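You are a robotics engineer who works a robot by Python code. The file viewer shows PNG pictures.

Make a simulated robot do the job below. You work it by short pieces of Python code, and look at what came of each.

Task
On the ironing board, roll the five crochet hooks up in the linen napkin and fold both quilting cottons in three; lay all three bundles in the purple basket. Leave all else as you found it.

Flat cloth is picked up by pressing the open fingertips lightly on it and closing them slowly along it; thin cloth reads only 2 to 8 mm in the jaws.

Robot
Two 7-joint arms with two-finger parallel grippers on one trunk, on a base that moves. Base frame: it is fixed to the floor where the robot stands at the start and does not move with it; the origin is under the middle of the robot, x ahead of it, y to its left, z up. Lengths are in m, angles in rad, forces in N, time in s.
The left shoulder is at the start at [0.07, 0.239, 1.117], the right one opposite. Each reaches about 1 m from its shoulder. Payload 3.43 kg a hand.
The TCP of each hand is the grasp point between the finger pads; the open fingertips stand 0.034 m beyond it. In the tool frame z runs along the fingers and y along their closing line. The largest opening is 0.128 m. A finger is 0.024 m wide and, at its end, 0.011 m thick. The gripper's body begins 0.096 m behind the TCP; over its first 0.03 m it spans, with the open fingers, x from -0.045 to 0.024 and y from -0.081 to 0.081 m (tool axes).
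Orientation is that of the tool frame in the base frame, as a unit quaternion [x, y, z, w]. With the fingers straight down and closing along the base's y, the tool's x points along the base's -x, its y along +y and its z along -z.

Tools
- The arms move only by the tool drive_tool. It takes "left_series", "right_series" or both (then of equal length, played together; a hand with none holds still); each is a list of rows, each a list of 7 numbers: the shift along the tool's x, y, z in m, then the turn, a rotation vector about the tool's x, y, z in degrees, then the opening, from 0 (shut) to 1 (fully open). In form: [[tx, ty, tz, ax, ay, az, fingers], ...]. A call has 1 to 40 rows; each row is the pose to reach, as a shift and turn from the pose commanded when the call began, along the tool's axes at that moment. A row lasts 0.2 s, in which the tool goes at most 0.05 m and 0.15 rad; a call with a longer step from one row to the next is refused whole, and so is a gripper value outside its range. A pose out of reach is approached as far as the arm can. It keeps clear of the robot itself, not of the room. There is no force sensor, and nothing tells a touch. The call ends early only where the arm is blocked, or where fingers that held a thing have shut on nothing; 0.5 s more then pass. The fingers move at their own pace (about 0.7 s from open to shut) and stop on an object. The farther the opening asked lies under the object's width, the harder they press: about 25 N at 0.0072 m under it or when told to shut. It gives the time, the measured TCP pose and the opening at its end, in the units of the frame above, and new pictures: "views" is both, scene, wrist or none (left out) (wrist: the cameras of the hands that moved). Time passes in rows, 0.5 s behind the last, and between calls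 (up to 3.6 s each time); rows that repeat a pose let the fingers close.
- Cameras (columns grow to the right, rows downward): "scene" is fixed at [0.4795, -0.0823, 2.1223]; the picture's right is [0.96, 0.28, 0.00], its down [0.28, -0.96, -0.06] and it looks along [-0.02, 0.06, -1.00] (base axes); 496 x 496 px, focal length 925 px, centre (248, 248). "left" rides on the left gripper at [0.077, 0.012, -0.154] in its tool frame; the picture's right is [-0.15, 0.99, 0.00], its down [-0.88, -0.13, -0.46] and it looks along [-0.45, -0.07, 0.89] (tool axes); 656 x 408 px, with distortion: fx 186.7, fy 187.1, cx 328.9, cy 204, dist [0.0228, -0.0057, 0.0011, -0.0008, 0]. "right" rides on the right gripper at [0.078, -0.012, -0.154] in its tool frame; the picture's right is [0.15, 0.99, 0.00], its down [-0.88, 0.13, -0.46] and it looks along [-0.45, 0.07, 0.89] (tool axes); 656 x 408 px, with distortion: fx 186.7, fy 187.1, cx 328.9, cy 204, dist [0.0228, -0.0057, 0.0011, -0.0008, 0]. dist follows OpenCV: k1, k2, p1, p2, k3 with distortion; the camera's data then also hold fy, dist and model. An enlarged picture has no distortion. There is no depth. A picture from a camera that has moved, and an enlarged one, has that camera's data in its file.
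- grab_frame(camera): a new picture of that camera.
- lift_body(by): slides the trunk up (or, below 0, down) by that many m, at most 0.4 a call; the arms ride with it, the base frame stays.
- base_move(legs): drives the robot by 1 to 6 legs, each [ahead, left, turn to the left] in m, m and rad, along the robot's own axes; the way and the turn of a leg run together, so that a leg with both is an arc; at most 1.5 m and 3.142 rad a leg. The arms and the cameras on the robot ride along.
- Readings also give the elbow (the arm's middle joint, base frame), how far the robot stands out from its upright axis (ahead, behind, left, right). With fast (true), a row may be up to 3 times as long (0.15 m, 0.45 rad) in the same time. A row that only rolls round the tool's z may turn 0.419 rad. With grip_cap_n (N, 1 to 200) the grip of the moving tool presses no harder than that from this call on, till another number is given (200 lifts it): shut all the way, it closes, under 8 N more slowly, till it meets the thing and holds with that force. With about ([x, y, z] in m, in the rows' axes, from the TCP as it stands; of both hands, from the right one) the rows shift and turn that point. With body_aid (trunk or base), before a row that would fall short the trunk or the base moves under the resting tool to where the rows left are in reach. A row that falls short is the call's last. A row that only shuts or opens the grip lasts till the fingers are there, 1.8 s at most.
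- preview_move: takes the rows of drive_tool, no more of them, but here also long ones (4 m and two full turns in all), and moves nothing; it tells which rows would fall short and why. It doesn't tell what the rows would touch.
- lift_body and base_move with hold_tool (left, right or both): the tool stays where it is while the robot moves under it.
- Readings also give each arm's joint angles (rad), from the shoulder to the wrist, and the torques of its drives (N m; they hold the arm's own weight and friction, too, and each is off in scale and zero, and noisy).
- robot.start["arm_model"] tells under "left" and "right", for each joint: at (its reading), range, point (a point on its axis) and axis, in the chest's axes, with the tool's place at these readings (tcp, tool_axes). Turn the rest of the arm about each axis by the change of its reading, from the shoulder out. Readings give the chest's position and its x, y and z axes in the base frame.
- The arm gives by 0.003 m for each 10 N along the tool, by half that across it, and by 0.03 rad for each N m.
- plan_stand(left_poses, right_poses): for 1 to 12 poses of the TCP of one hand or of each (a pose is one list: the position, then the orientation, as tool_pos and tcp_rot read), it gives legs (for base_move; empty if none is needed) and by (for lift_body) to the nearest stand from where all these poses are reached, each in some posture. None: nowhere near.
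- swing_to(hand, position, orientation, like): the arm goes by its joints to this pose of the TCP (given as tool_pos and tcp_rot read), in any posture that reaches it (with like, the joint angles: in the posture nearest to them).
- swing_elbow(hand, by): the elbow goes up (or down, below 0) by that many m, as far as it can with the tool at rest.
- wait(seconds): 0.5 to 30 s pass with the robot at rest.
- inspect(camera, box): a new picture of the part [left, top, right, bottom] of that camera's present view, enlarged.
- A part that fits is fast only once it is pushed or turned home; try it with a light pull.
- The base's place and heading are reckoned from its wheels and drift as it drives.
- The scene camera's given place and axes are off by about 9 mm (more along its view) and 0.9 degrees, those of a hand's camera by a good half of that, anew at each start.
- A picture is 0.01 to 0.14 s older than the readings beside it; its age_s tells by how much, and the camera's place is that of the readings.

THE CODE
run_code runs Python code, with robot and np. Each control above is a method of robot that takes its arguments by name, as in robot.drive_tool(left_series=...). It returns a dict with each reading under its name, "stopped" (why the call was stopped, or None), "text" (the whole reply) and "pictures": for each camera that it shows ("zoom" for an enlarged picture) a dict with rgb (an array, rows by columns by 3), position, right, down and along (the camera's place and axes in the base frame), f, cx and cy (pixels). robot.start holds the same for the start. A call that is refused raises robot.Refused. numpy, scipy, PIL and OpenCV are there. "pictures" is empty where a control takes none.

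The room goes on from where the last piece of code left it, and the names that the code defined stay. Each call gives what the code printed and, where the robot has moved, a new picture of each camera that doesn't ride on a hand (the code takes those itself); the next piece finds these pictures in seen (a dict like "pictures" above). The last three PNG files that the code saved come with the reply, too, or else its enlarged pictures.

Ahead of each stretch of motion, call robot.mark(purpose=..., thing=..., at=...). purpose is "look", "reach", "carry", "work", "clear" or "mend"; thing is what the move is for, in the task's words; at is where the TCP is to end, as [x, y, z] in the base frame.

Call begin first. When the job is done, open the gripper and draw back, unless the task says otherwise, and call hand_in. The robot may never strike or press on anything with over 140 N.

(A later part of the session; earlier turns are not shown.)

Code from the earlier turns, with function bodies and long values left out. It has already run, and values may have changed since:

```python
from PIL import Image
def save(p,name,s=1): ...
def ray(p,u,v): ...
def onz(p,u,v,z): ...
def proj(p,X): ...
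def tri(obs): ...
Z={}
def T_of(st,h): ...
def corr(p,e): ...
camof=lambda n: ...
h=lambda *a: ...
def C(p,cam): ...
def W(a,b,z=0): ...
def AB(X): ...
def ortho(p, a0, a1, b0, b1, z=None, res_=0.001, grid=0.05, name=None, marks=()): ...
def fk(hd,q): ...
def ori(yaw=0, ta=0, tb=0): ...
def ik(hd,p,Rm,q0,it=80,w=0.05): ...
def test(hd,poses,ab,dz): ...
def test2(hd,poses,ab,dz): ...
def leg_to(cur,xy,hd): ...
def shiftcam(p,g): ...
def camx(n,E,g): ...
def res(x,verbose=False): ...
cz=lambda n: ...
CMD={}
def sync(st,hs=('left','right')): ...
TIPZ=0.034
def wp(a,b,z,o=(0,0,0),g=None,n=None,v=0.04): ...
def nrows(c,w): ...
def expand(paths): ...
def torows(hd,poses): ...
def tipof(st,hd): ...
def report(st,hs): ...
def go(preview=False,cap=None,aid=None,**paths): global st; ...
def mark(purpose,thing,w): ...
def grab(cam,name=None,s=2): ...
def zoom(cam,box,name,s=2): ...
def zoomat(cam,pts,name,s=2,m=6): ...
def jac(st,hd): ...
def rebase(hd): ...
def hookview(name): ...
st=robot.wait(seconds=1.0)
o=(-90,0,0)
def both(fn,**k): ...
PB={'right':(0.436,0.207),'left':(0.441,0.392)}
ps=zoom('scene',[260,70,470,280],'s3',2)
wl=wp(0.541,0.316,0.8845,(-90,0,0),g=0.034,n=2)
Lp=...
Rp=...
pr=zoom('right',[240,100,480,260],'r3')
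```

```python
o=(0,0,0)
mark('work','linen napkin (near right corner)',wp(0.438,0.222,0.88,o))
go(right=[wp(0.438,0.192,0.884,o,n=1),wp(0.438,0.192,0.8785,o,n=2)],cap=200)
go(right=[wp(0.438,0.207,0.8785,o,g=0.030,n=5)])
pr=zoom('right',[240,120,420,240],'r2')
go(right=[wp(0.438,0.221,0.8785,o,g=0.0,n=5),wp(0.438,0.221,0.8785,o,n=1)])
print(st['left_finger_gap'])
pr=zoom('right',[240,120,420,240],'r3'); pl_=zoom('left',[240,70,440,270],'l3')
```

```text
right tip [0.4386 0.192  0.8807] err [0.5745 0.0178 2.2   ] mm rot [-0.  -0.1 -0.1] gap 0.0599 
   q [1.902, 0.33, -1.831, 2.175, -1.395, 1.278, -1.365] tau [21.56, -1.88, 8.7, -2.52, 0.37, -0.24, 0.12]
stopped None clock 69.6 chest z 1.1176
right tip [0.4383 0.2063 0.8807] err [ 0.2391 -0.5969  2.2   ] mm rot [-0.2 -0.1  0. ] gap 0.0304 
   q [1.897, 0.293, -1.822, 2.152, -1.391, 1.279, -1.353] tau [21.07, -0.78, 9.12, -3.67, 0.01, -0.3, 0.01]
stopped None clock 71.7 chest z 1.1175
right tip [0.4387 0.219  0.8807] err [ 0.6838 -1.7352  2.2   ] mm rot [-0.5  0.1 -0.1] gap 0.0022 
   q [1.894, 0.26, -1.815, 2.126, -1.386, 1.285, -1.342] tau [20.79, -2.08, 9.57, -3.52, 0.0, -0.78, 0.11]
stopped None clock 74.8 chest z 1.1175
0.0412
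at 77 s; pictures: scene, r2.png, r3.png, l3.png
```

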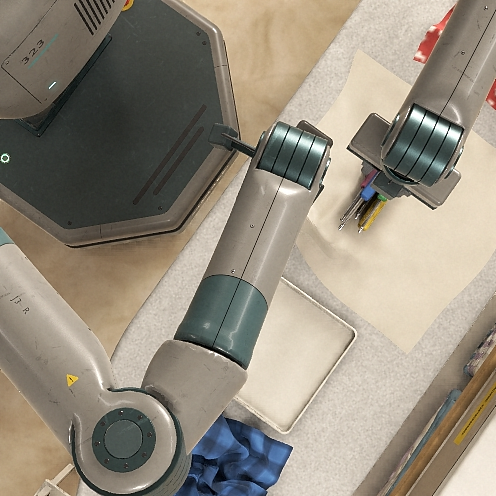

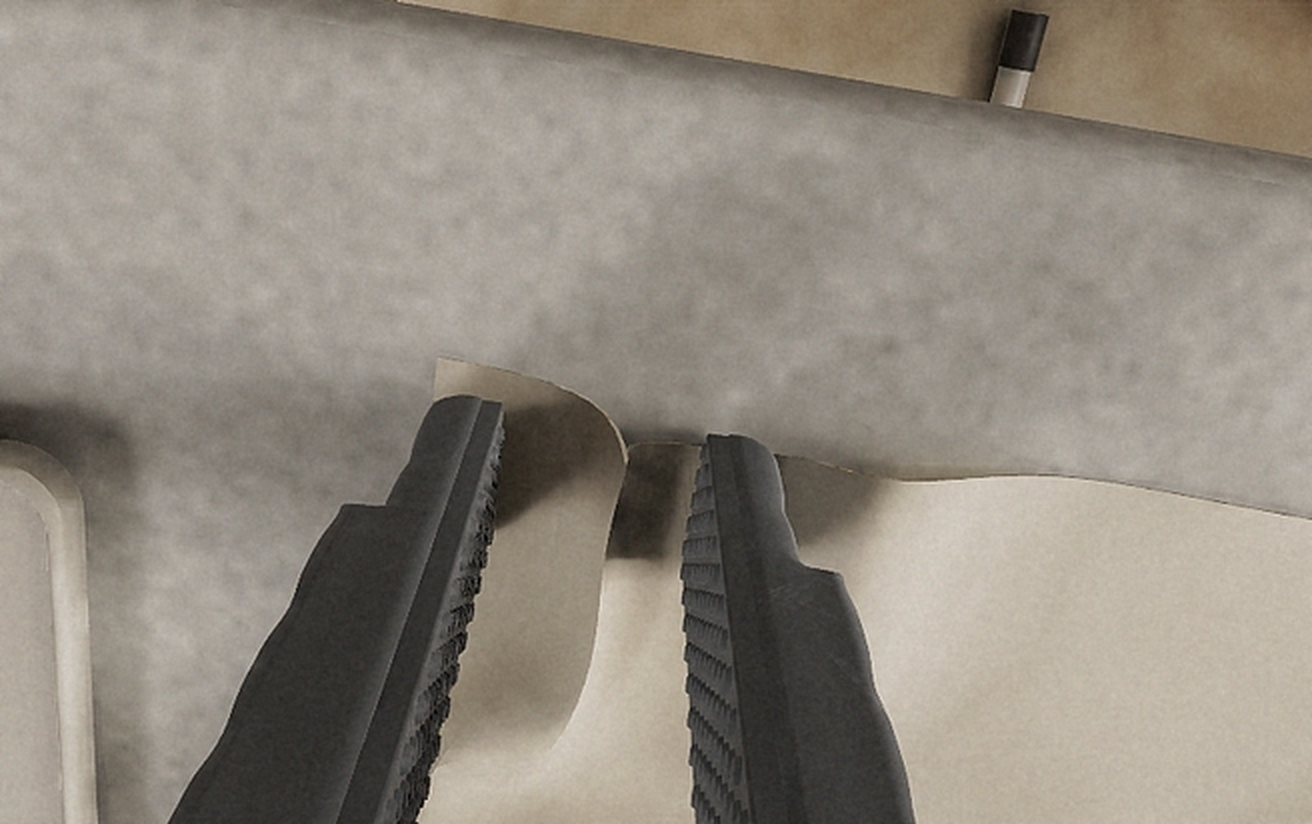

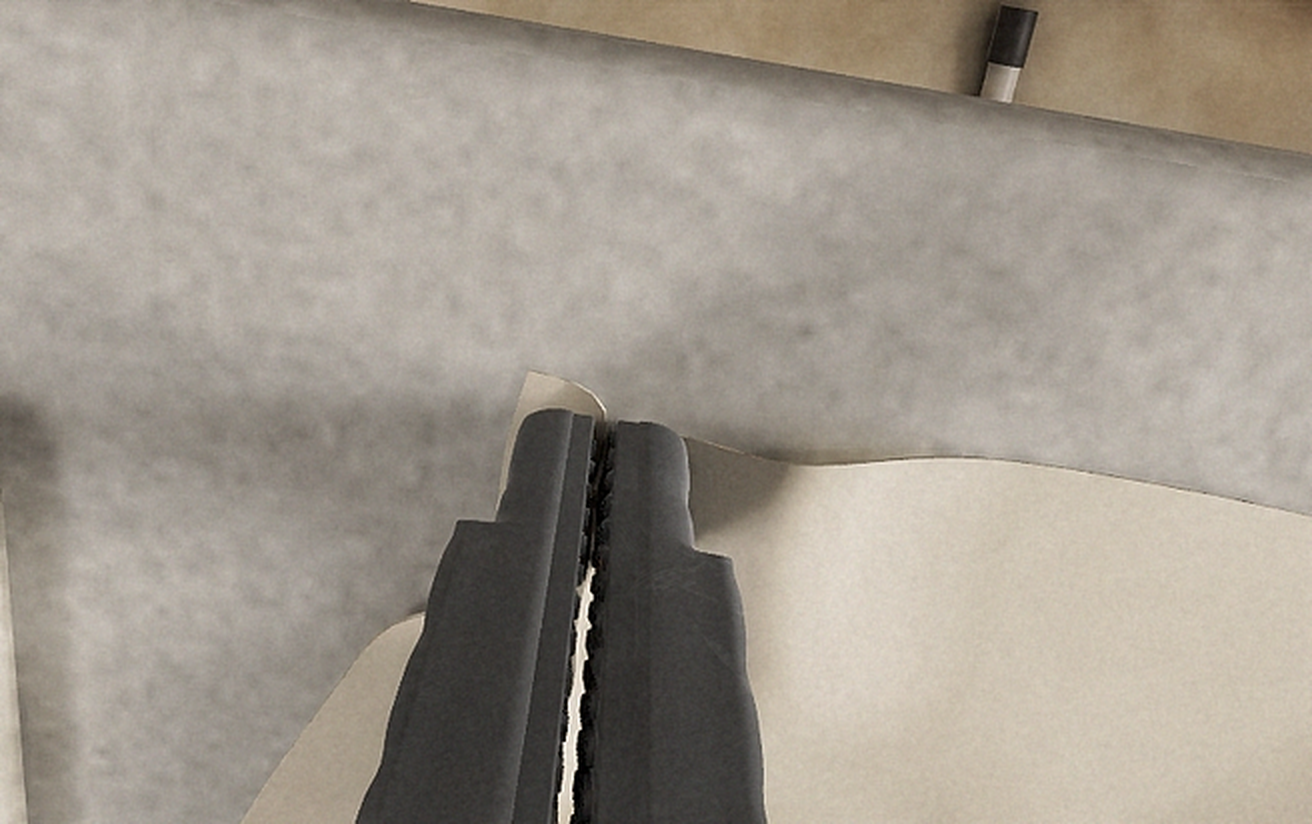

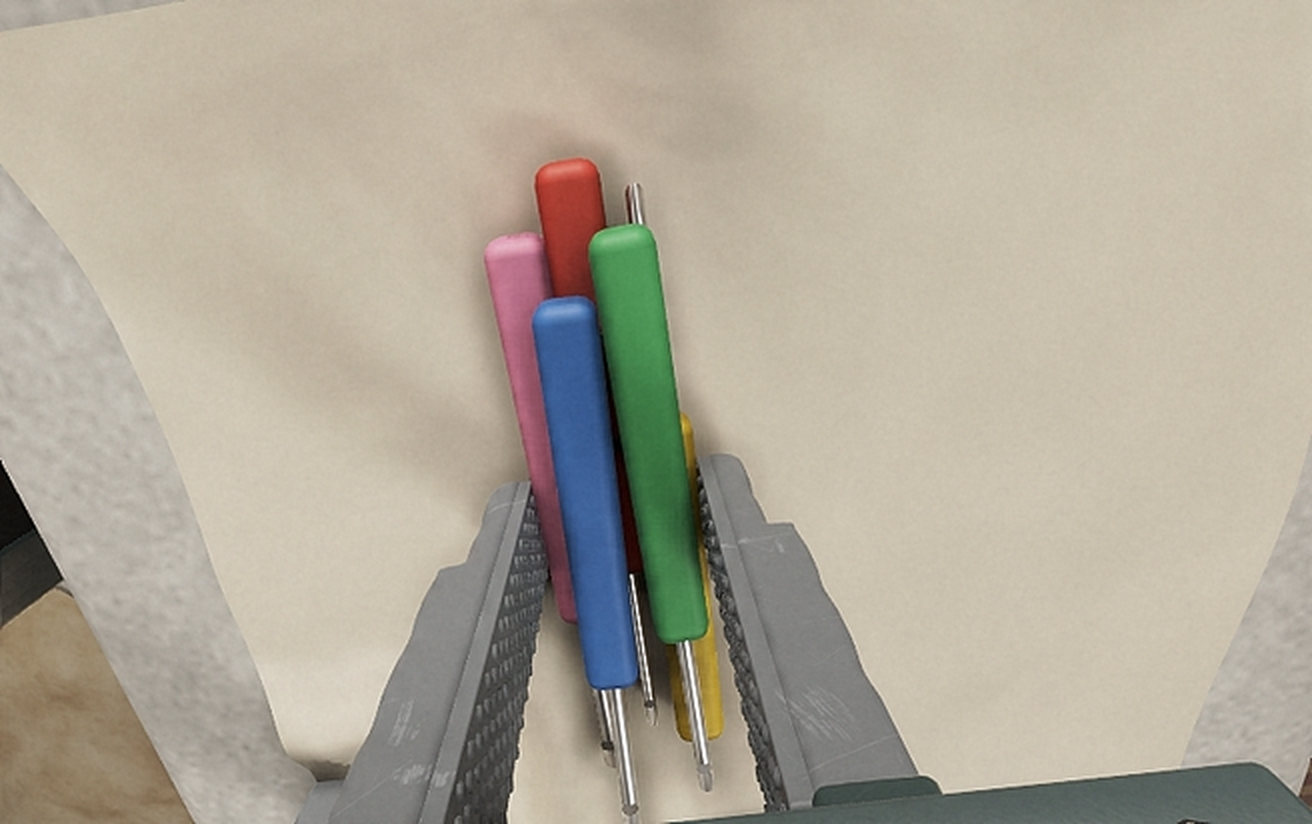

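```python
ps=zoom('scene',[230,30,496,380],'s3',2); pl_=grab('left','l3')
Image.fromarray(np.hstack([np.array(ortho(q,0.39,0.74,0.12,0.48,z=0.879,res_=0.00055,grid=0.02)) for q in (ps,pl_)])).save('o1.png')
def flap(b):
    out=[]
    for (a,z,t) in [(0.448,0.905,4),(0.458,0.921,8),(0.482,0.945,15),(0.518,0.955,23),(0.547,0.950,30),(0.566,0.933,35),(0.573,0.912,35)]:
        tr=np.radians(t); out.append(wp(a-0.01*np.cos(tr),b,z+0.01*np.sin(tr),(0,-t,0),v=0.03))
    return out
go(preview=True,right=flap(0.219));
```

```text
10 rows: right hand would fall short: row 4, 5, 6, 7, 8, 9, 10 (row 4: the arm would meet the other arm; short by 0.019 m and 0.052 rad; another posture of the arm reaches the last pose; with body_aid the robot looks for a place from which the rows are in reach)
at 82 s; pictures: scene, s3.png, l3.png, o1.png
```

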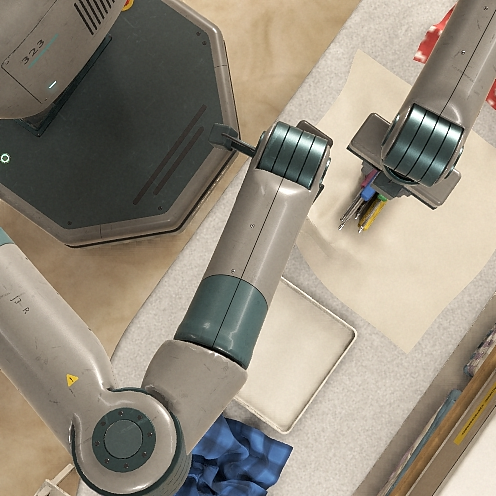

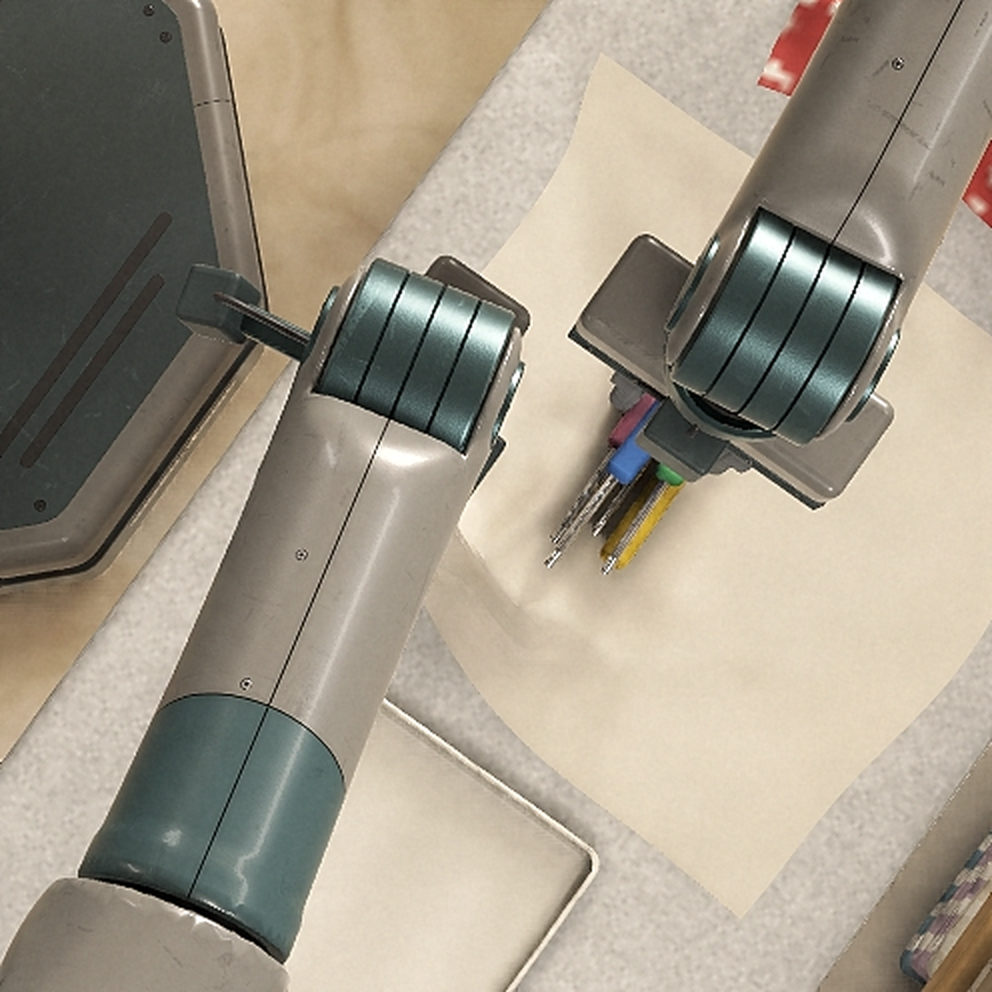

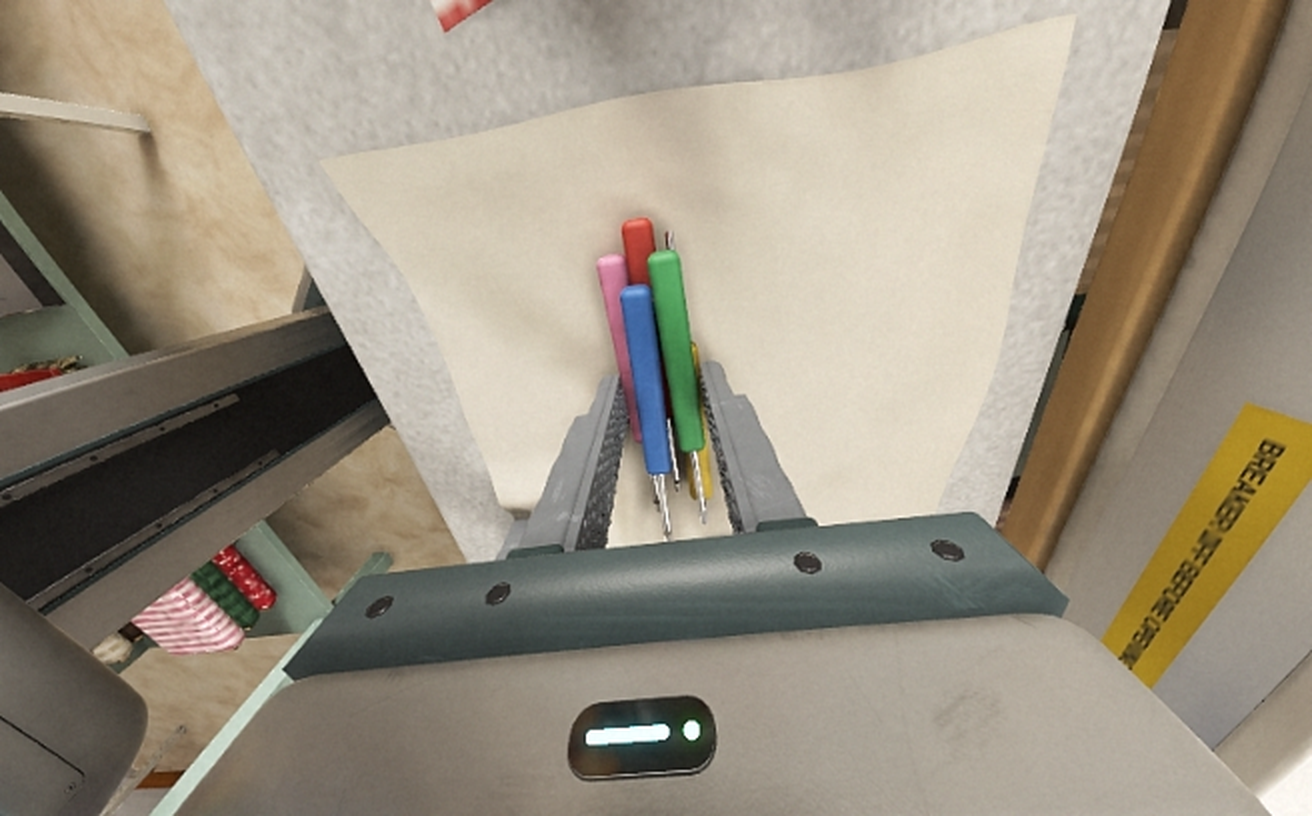

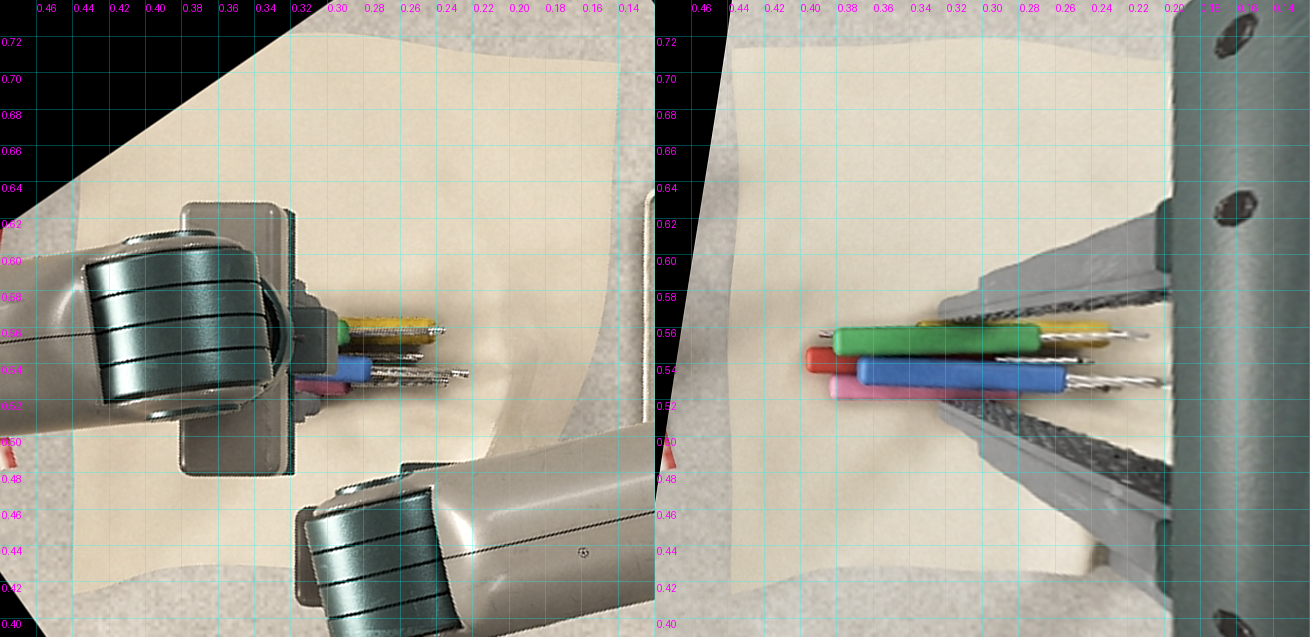

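```python
def prev_long(**paths):
    kw={}
    for hd,ws in paths.items():
        g=CMD[hd][2]; ps=[]
        for w in ws:
            g=g if w['g'] is None else w['g']; ps.append([w['tip']-w['R'][:,2]*TIPZ,w['R'],g])
        kw[hd+'_series']=torows(hd,ps)
    r=robot.preview_move(**kw); print(r['text'][:1200])
def flap(b,tb0,tb1):
    out=[]; pts=[(0.448,0.905,4),(0.458,0.921,8),(0.482,0.945,15),(0.518,0.955,23),(0.547,0.950,30),(0.566,0.933,35),(0.574,0.913,35)]
    for i,(a,z,t) in enumerate(pts):
        tr=np.radians(t); tb=tb0+(tb1-tb0)*min(1,(i+1)/3); out.append(wp(a-0.01*np.cos(tr),b,z+0.01*np.sin(tr),(0,-t,tb),v=0.025))
    return out
o=(0,0,0)
Lp=[wp(0.541,0.316,0.8845,(-90,0,0),g=0.054,n=2),wp(0.541,0.316,0.922,(-90,0,0),n=1),wp(0.52,0.35,0.93,(-72,0,0)),wp(0.46,0.405,0.925,(-25,0,0),g=0.05),wp(0.436,0.405,0.895,o),wp(0.436,0.405,0.884,o,n=1),wp(0.436,0.405,0.8788,o,n=1),wp(0.436,0.405,0.8788,o,n=1),wp(0.436,0.382,0.8788,o,g=0.0,n=8)]
r0=wp(0.438,0.219,0.887,(0,0,15))
Rp=[wp(0.438,0.219,0.884,(0,0,5)),wp(0.438,0.219,0.885,(0,0,9)),r0]+[r0]*6
prev_long(left=Lp+flap(0.384,0,-8),right=Rp+flap(0.217,15,10))
```

```text
every row is in reach
at 84 s; pictures: scene
```

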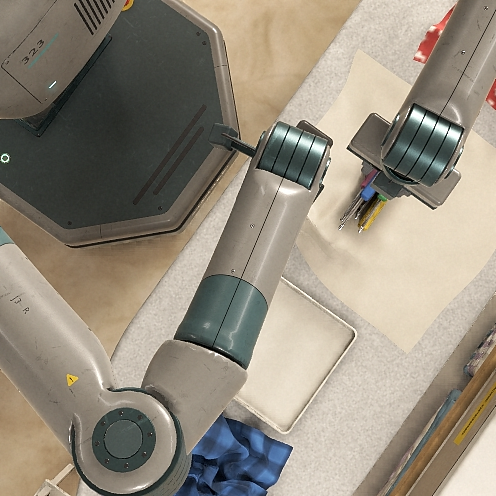

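```python
mark('reach','linen napkin (near left corner)',Lp[-1])
go(left=Lp+[wp(0.436,0.382,0.8788,o,n=1)],right=Rp+[r0],cap=200)
s_mid=zoom('scene',[260,60,470,270],'s2',1)
if 0.0008<st['left_finger_gap']<0.009 and not st['stopped']:
    mark('work','linen napkin (fold the flap over the hooks)',flap(0.217,15,10)[-1])
    go(left=flap(0.384,0,-8),right=flap(0.217,15,10))
pr=grab('right','r3'); pl_=grab('left','l3')
```

```text
left tip [0.4362 0.3828 0.8806] err [0.0507 0.6971 1.8   ] mm rot [ 0.1 -0.4  0.1] gap 0.0023 
   q [1.775, 0.728, -1.7, 2.347, 1.676, -1.475, 1.609] tau [17.55, -3.98, 4.98, 0.56, 0.04, 0.77, 0.09]
right tip [0.4383 0.2191 0.8863] err [ 0.0633  0.4052 -0.6415] mm rot [-0.6 -0.2 -0.1] gap 0.0022 
   q [1.834, 0.45, -1.772, 2.243, -1.496, 1.11, -1.37] tau [23.88, -0.17, 11.15, -2.61, 0.27, -0.03, 0.09]
stopped None clock 90.6 chest z 1.1173
left tip [0.5655 0.3835 0.9194] err [-0.358  -0.4816  0.6841] mm rot [-0.2 -0.1 -0.3] gap 0.0023 
   q [1.655, 0.515, -1.653, 1.342, 2.192, -1.859, 0.848] tau [26.83, -2.05, 6.31, 1.27, 0.74, -0.09, 0.1]
right tip [0.5658 0.217  0.919 ] err [-0.2618 -0.0274  0.4362] mm rot [-0.4 -0.3 -0.4] gap 0.0022 
   q [1.67, 0.209, -1.689, 1.19, -0.859, 1.73, -2.19] tau [29.95, -0.83, 10.65, -2.27, 0.78, 0.48, -0.03]
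stopped None clock 94.5 chest z 1.1172
at 96 s; pictures: scene, s2.png, r3.png, l3.png
```

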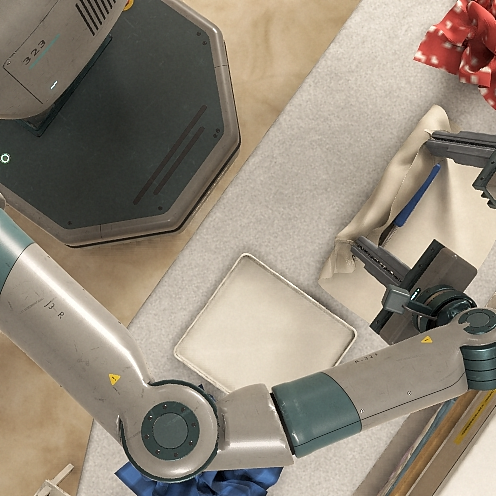

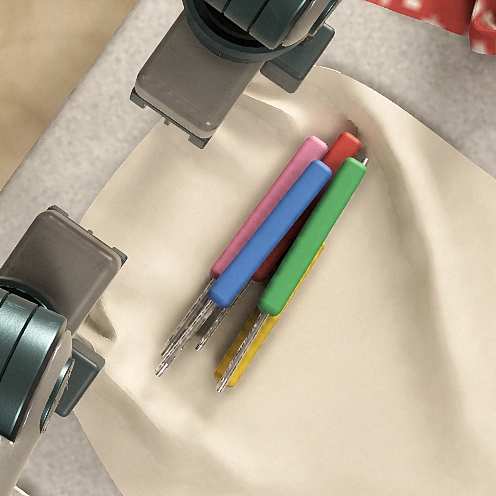

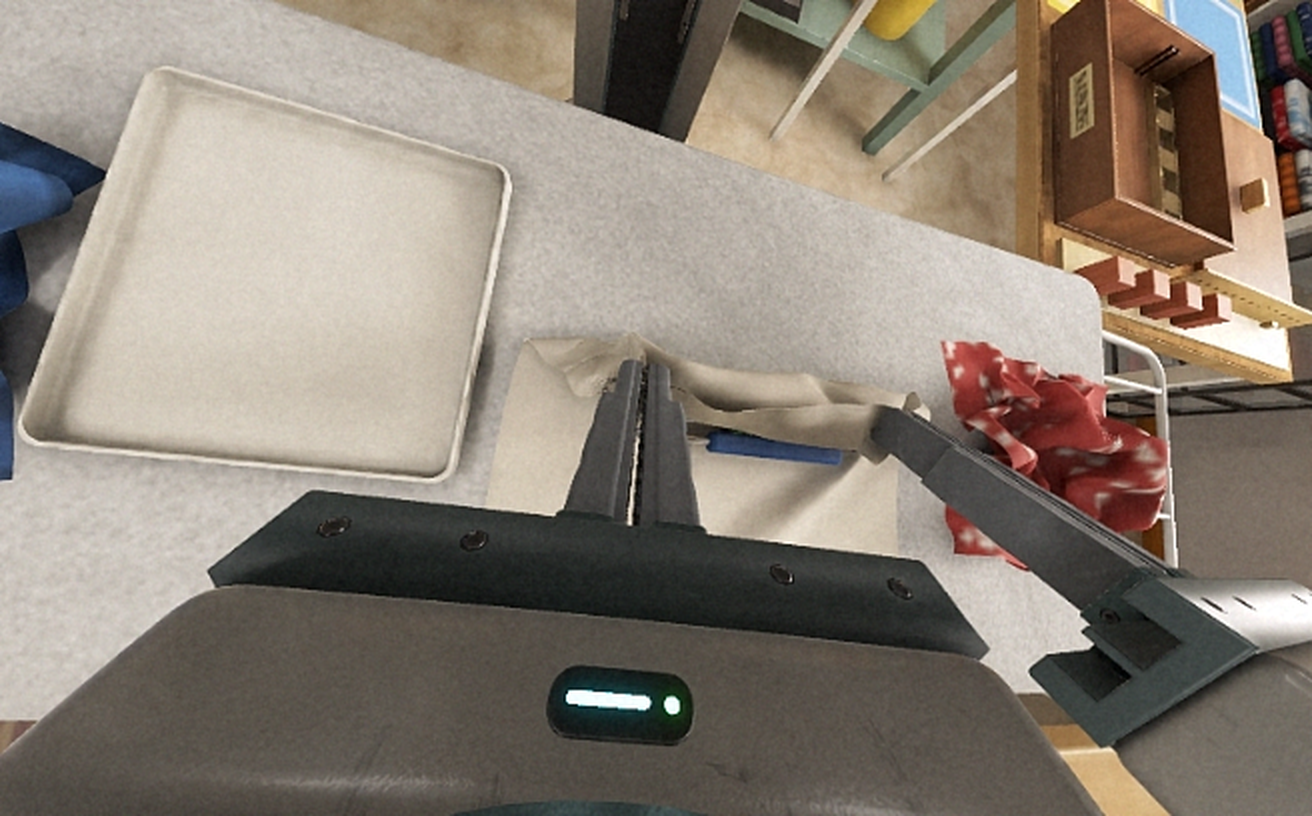

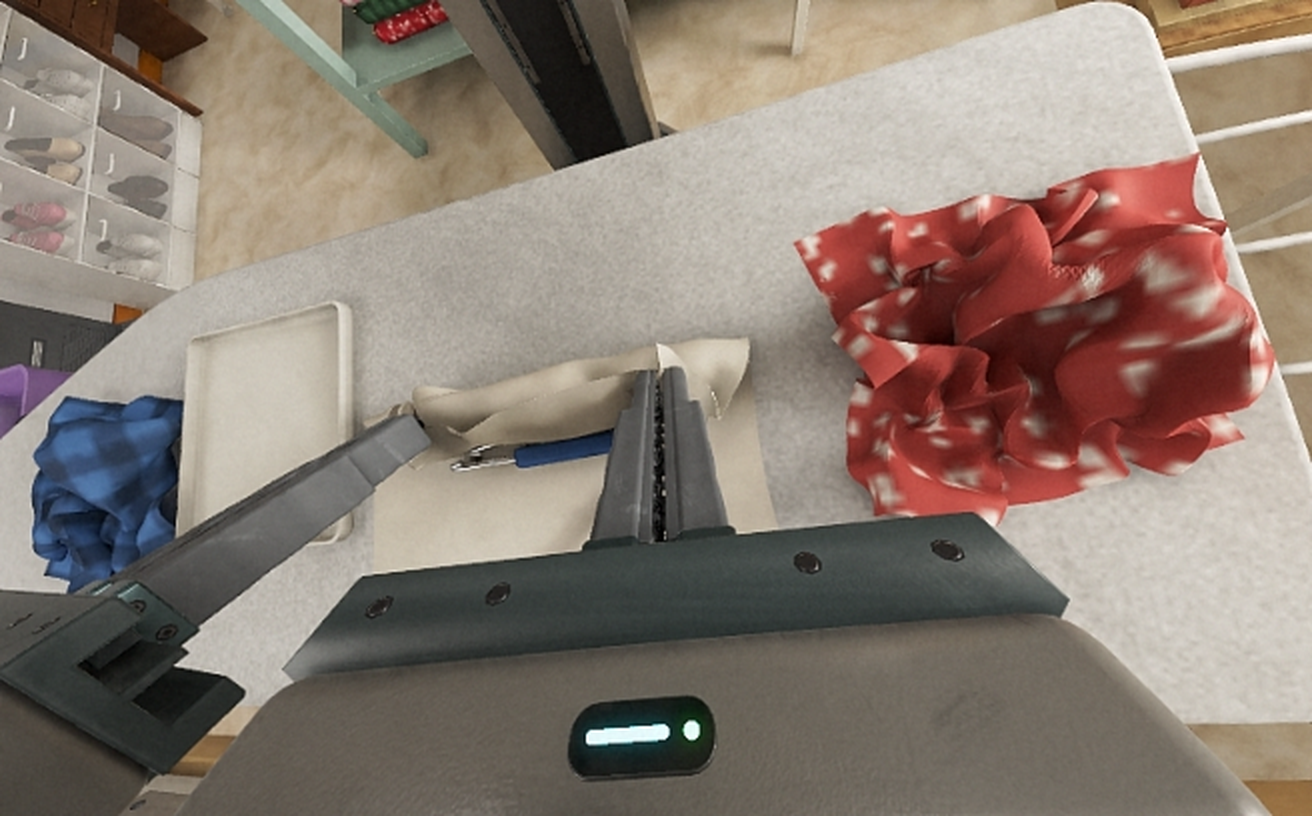

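```python
ps=zoom('scene',[290,85,496,310],'s3',2); pr=zoom('right',[240,150,480,270],'r3'); pl_=zoom('left',[170,150,400,270],'l3')
```

```text
at 99 s; pictures: s3.png, r3.png, l3.png
```

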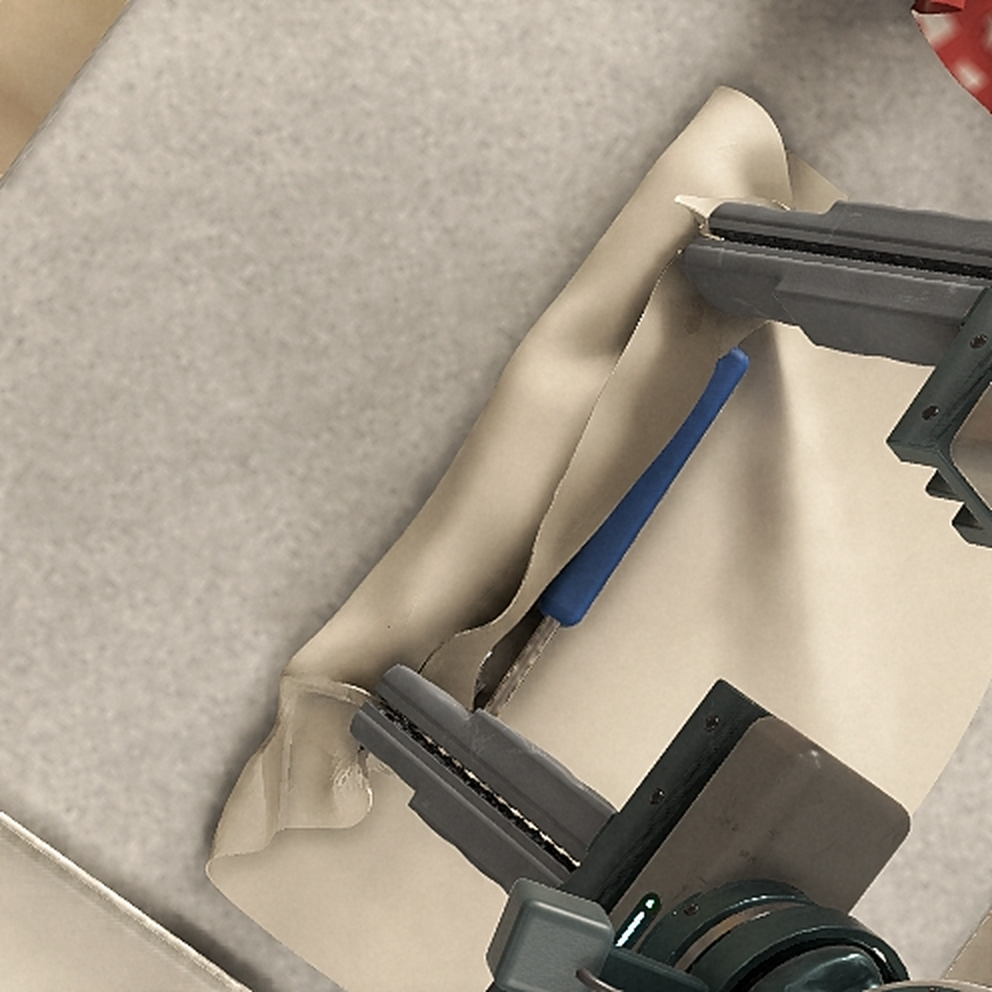

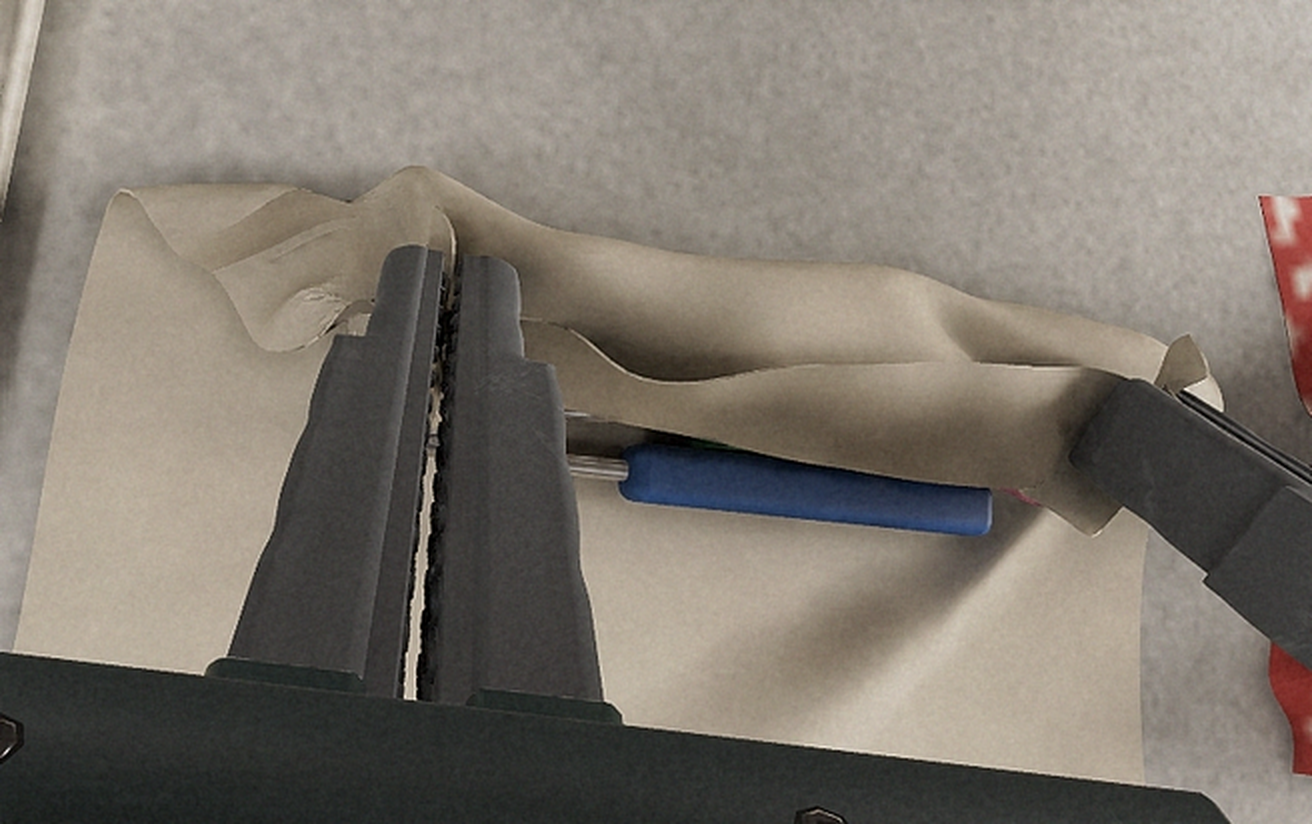

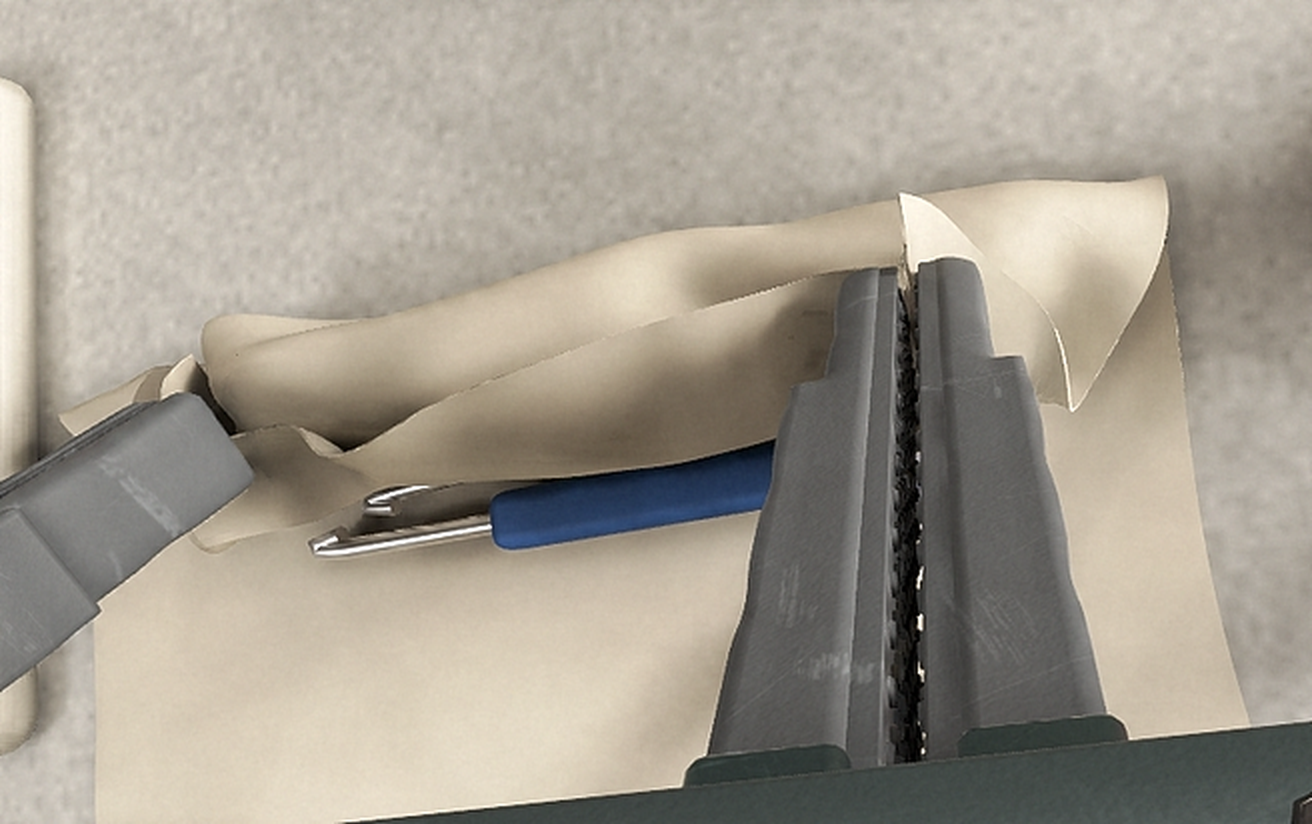

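```python
X,e=tri([(pr,)+tuple(proj(C(Z['r3'],'right'),np.zeros(3))*0+np.array([0,0])) ,(pl_,0,0)]) if False else (None,None)
ortho(ps,0.48,0.66,0.13,0.46,z=0.895,res_=0.0003,grid=0.02,name='o1.png')
```

```text
at 99 s; pictures: o1.png
```

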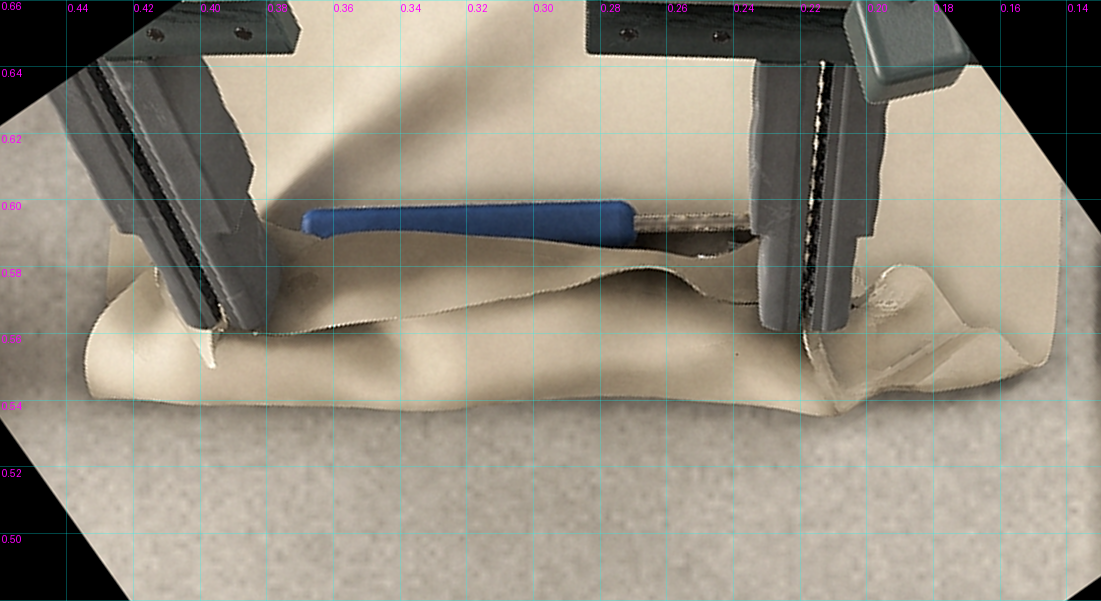

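```python
def rel(b,sg,tb):
    return [wp(0.572,b+sg*0.02,0.917,(0,-35,tb),g=0.045,n=3),wp(0.578,b+sg*0.025,0.917,(0,-35,tb),g=0.055,n=1),wp(0.60,b+sg*0.028,0.95,(0,-28,tb*0.6),n=3)]
mark('clear','linen napkin',rel(0.217,-1,10)[-1])
go(left=rel(0.384,1,-8),right=rel(0.217,-1,10))
ps=zoom('scene',[290,85,496,310],'s3',2); pr=zoom('right',[260,120,520,280],'r3'); pl_=zoom('left',[150,120,400,280],'l3')
```

```text
left tip [0.6005 0.4111 0.9503] err [ 0.4634 -1.0093  0.2851] mm rot [-0.1 -0.1 -0.3] gap 0.0554 
   q [1.752, 0.522, -1.695, 1.297, 2.135, -1.868, 0.808] tau [28.12, -1.79, 6.31, 0.45, 0.68, -0.31, 0.1]
right tip [0.6004 0.1888 0.9496] err [ 0.3697 -0.1805 -0.3558] mm rot [-0.1 -0.1 -0.2] gap 0.0553 
   q [1.747, 0.222, -1.693, 1.159, -0.934, 1.77, -2.197] tau [31.43, -0.56, 10.44, -3.33, 0.61, 0.6, 0.11]
stopped None clock 101.2 chest z 1.1166
at 101 s; pictures: scene, s3.png, r3.png, l3.png
```

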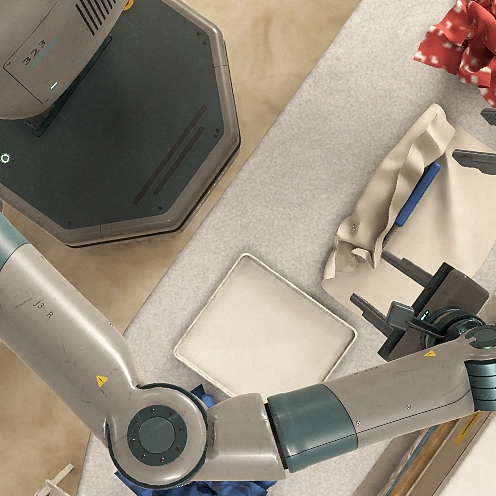

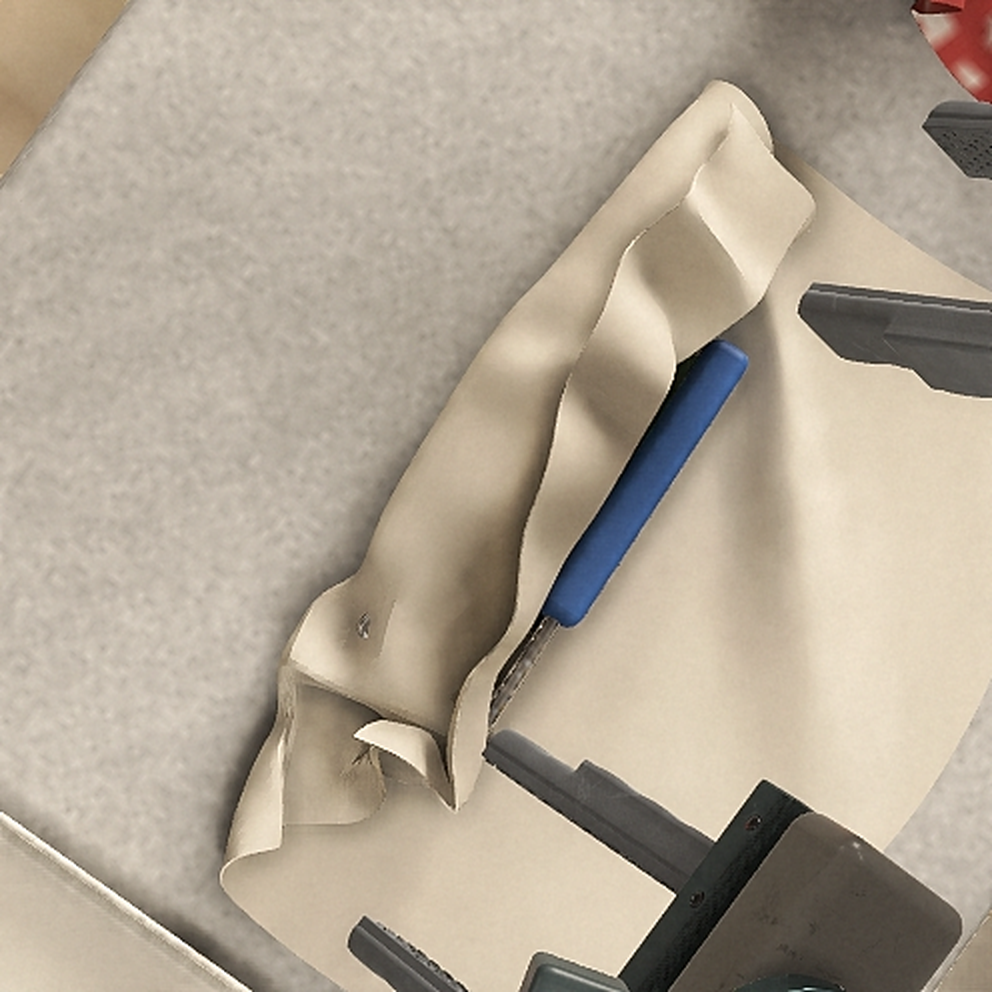

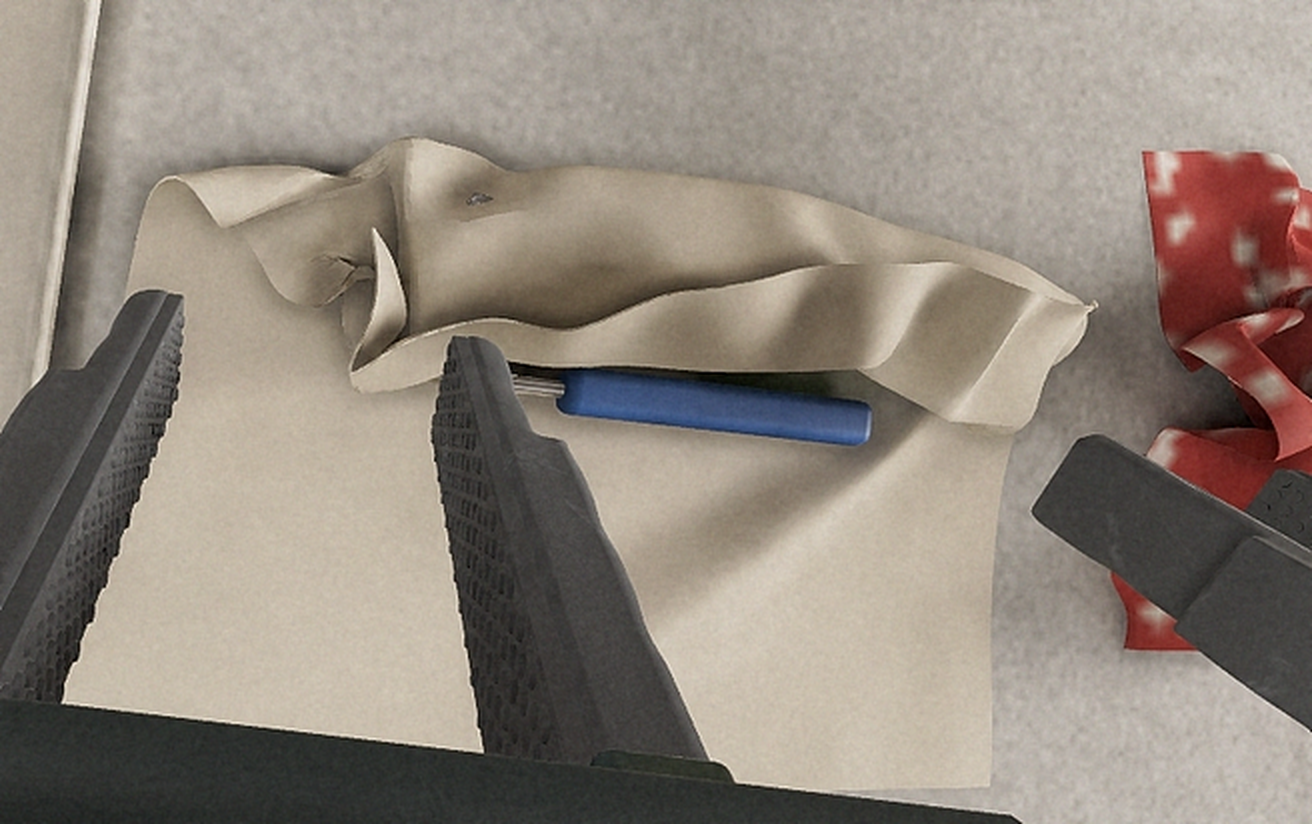

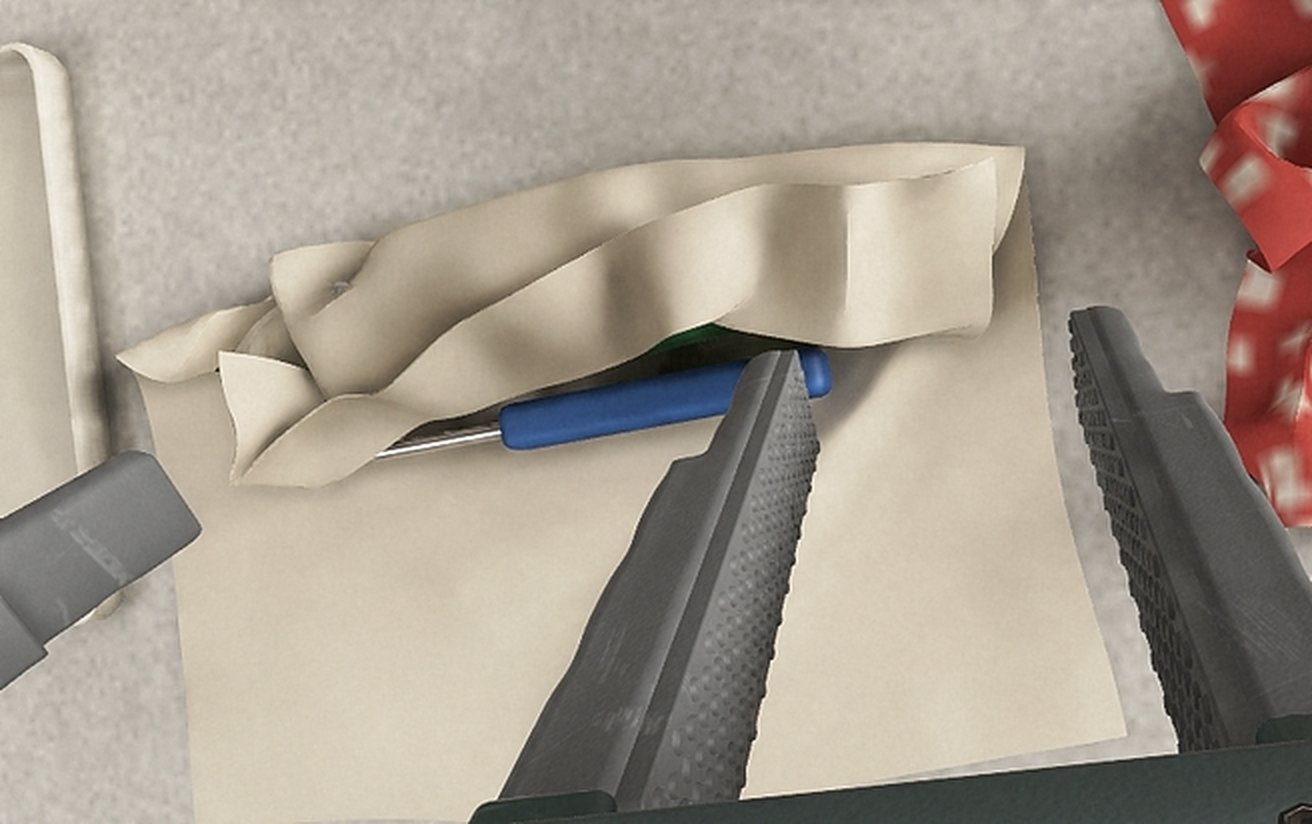

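```python
def dens(pl,n=20):
    pl=np.array(pl,float); return np.vstack([np.linspace(pl[i],pl[i+1],n,endpoint=False) for i in range(len(pl)-1)]+[pl[-1:]])
def curve3d(p1,c1,p2,c2,s=2):
    d2=dens(c2)/s
    for q in np.array(c1,float)/s:
        best=min((tri([(p1,*q),(p2,*r)]) for r in d2),key=lambda t:t[1][0])
        print(AB(best[0]),best[1])
print('corner',AB(tri([(ps,*h(732,103)),(pr,*h(1097,302)),(pl_,*h(995,158))])[0]))
edge_s=[(732,103),(688,197),(627,247),(595,330),(562,400),(540,490),(520,560),(512,620),(475,670),(453,720),(455,805)]
edge_l=[(995,158),(930,177),(847,185),(770,184),(680,210),(570,260),(465,320),(400,378),(375,392),(325,399)]
edge_r=[(1097,302),(1030,292),(945,262),(820,267),(750,282),(660,297),(570,329),(490,318),(410,338),(355,372)]
print('edge s-l');curve3d(ps,edge_s[1:-1],pl_,edge_l)
print('edge s-r');curve3d(ps,edge_s[1:-1],pr,edge_r)
print('blue j',AB(tri([(ps,*h(552,619)),(pr,*h(563,390)),(pl_,*h(501,430))])[0]))
print('poke',*[AB(v) if i==0 else v for i,v in enumerate(tri([(ps,*h(364,625)),(pr,*h(478,199)),(pl_,*h(340,287))]))])
print('far-left corner',AB(onz(pl_,*h(1127,737),0.879)),AB(onz(pr,*h(990,786),0.879)))
ortho(grab('scene'),0.48,0.76,0.12,0.46,z=0.88,res_=0.0004,grid=0.02,name='o2.png')
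ortho(ps,0.48,0.66,0.13,0.46,z=0.905,res_=0.0003,grid=0.02,name='o1.png')
```

```text
corner [0.5451 0.4263 0.9079]
edge s-l
[0.5507 0.3899 0.9287] [0.0001, 0.0001]
[0.5451 0.3693 0.9198] [0.0001, 0.0001]
[0.551  0.3423 0.9255] [0.0002, 0.0002]
[0.5553 0.3199 0.9232] [0.0001, 0.0001]
[0.5652 0.2938 0.9256] [0.0001, 0.0001]
[0.5725 0.2743 0.9204] [0.0, 0.0]
[0.5807 0.2582 0.9212] [0.0, 0.0]
[0.5803 0.2402 0.9182] [0.0002, 0.0002]
[0.5814 0.2268 0.9037] [0.0036, 0.0036]
edge s-r
[0.5508 0.3897 0.9294] [0.0001, 0.0001]
[0.5452 0.3695 0.9199] [0.0002, 0.0002]
[0.5507 0.3406 0.933 ] [0.0, 0.0]
[0.5548 0.3187 0.9293] [0.0001, 0.0001]
[0.5644 0.292  0.936 ] [0.0, 0.0]
[0.5712 0.2714 0.9382] [0.0001, 0.0001]
[0.5792 0.2554 0.94  ] [0.0, 0.0]
[0.5801 0.2395 0.9243] [0.0002, 0.0002]
[0.584  0.2247 0.913 ] [0.0001, 0.0001]
blue j [0.5925 0.2706 0.8876]
poke [0.546  0.2342 0.9009] [0.0008, 0.001, 0.0003]
far-left corner [0.7007 0.4396 0.879 ] [0.699  0.4381 0.879 ]
at 101 s; pictures: o2.png, o1.png
```

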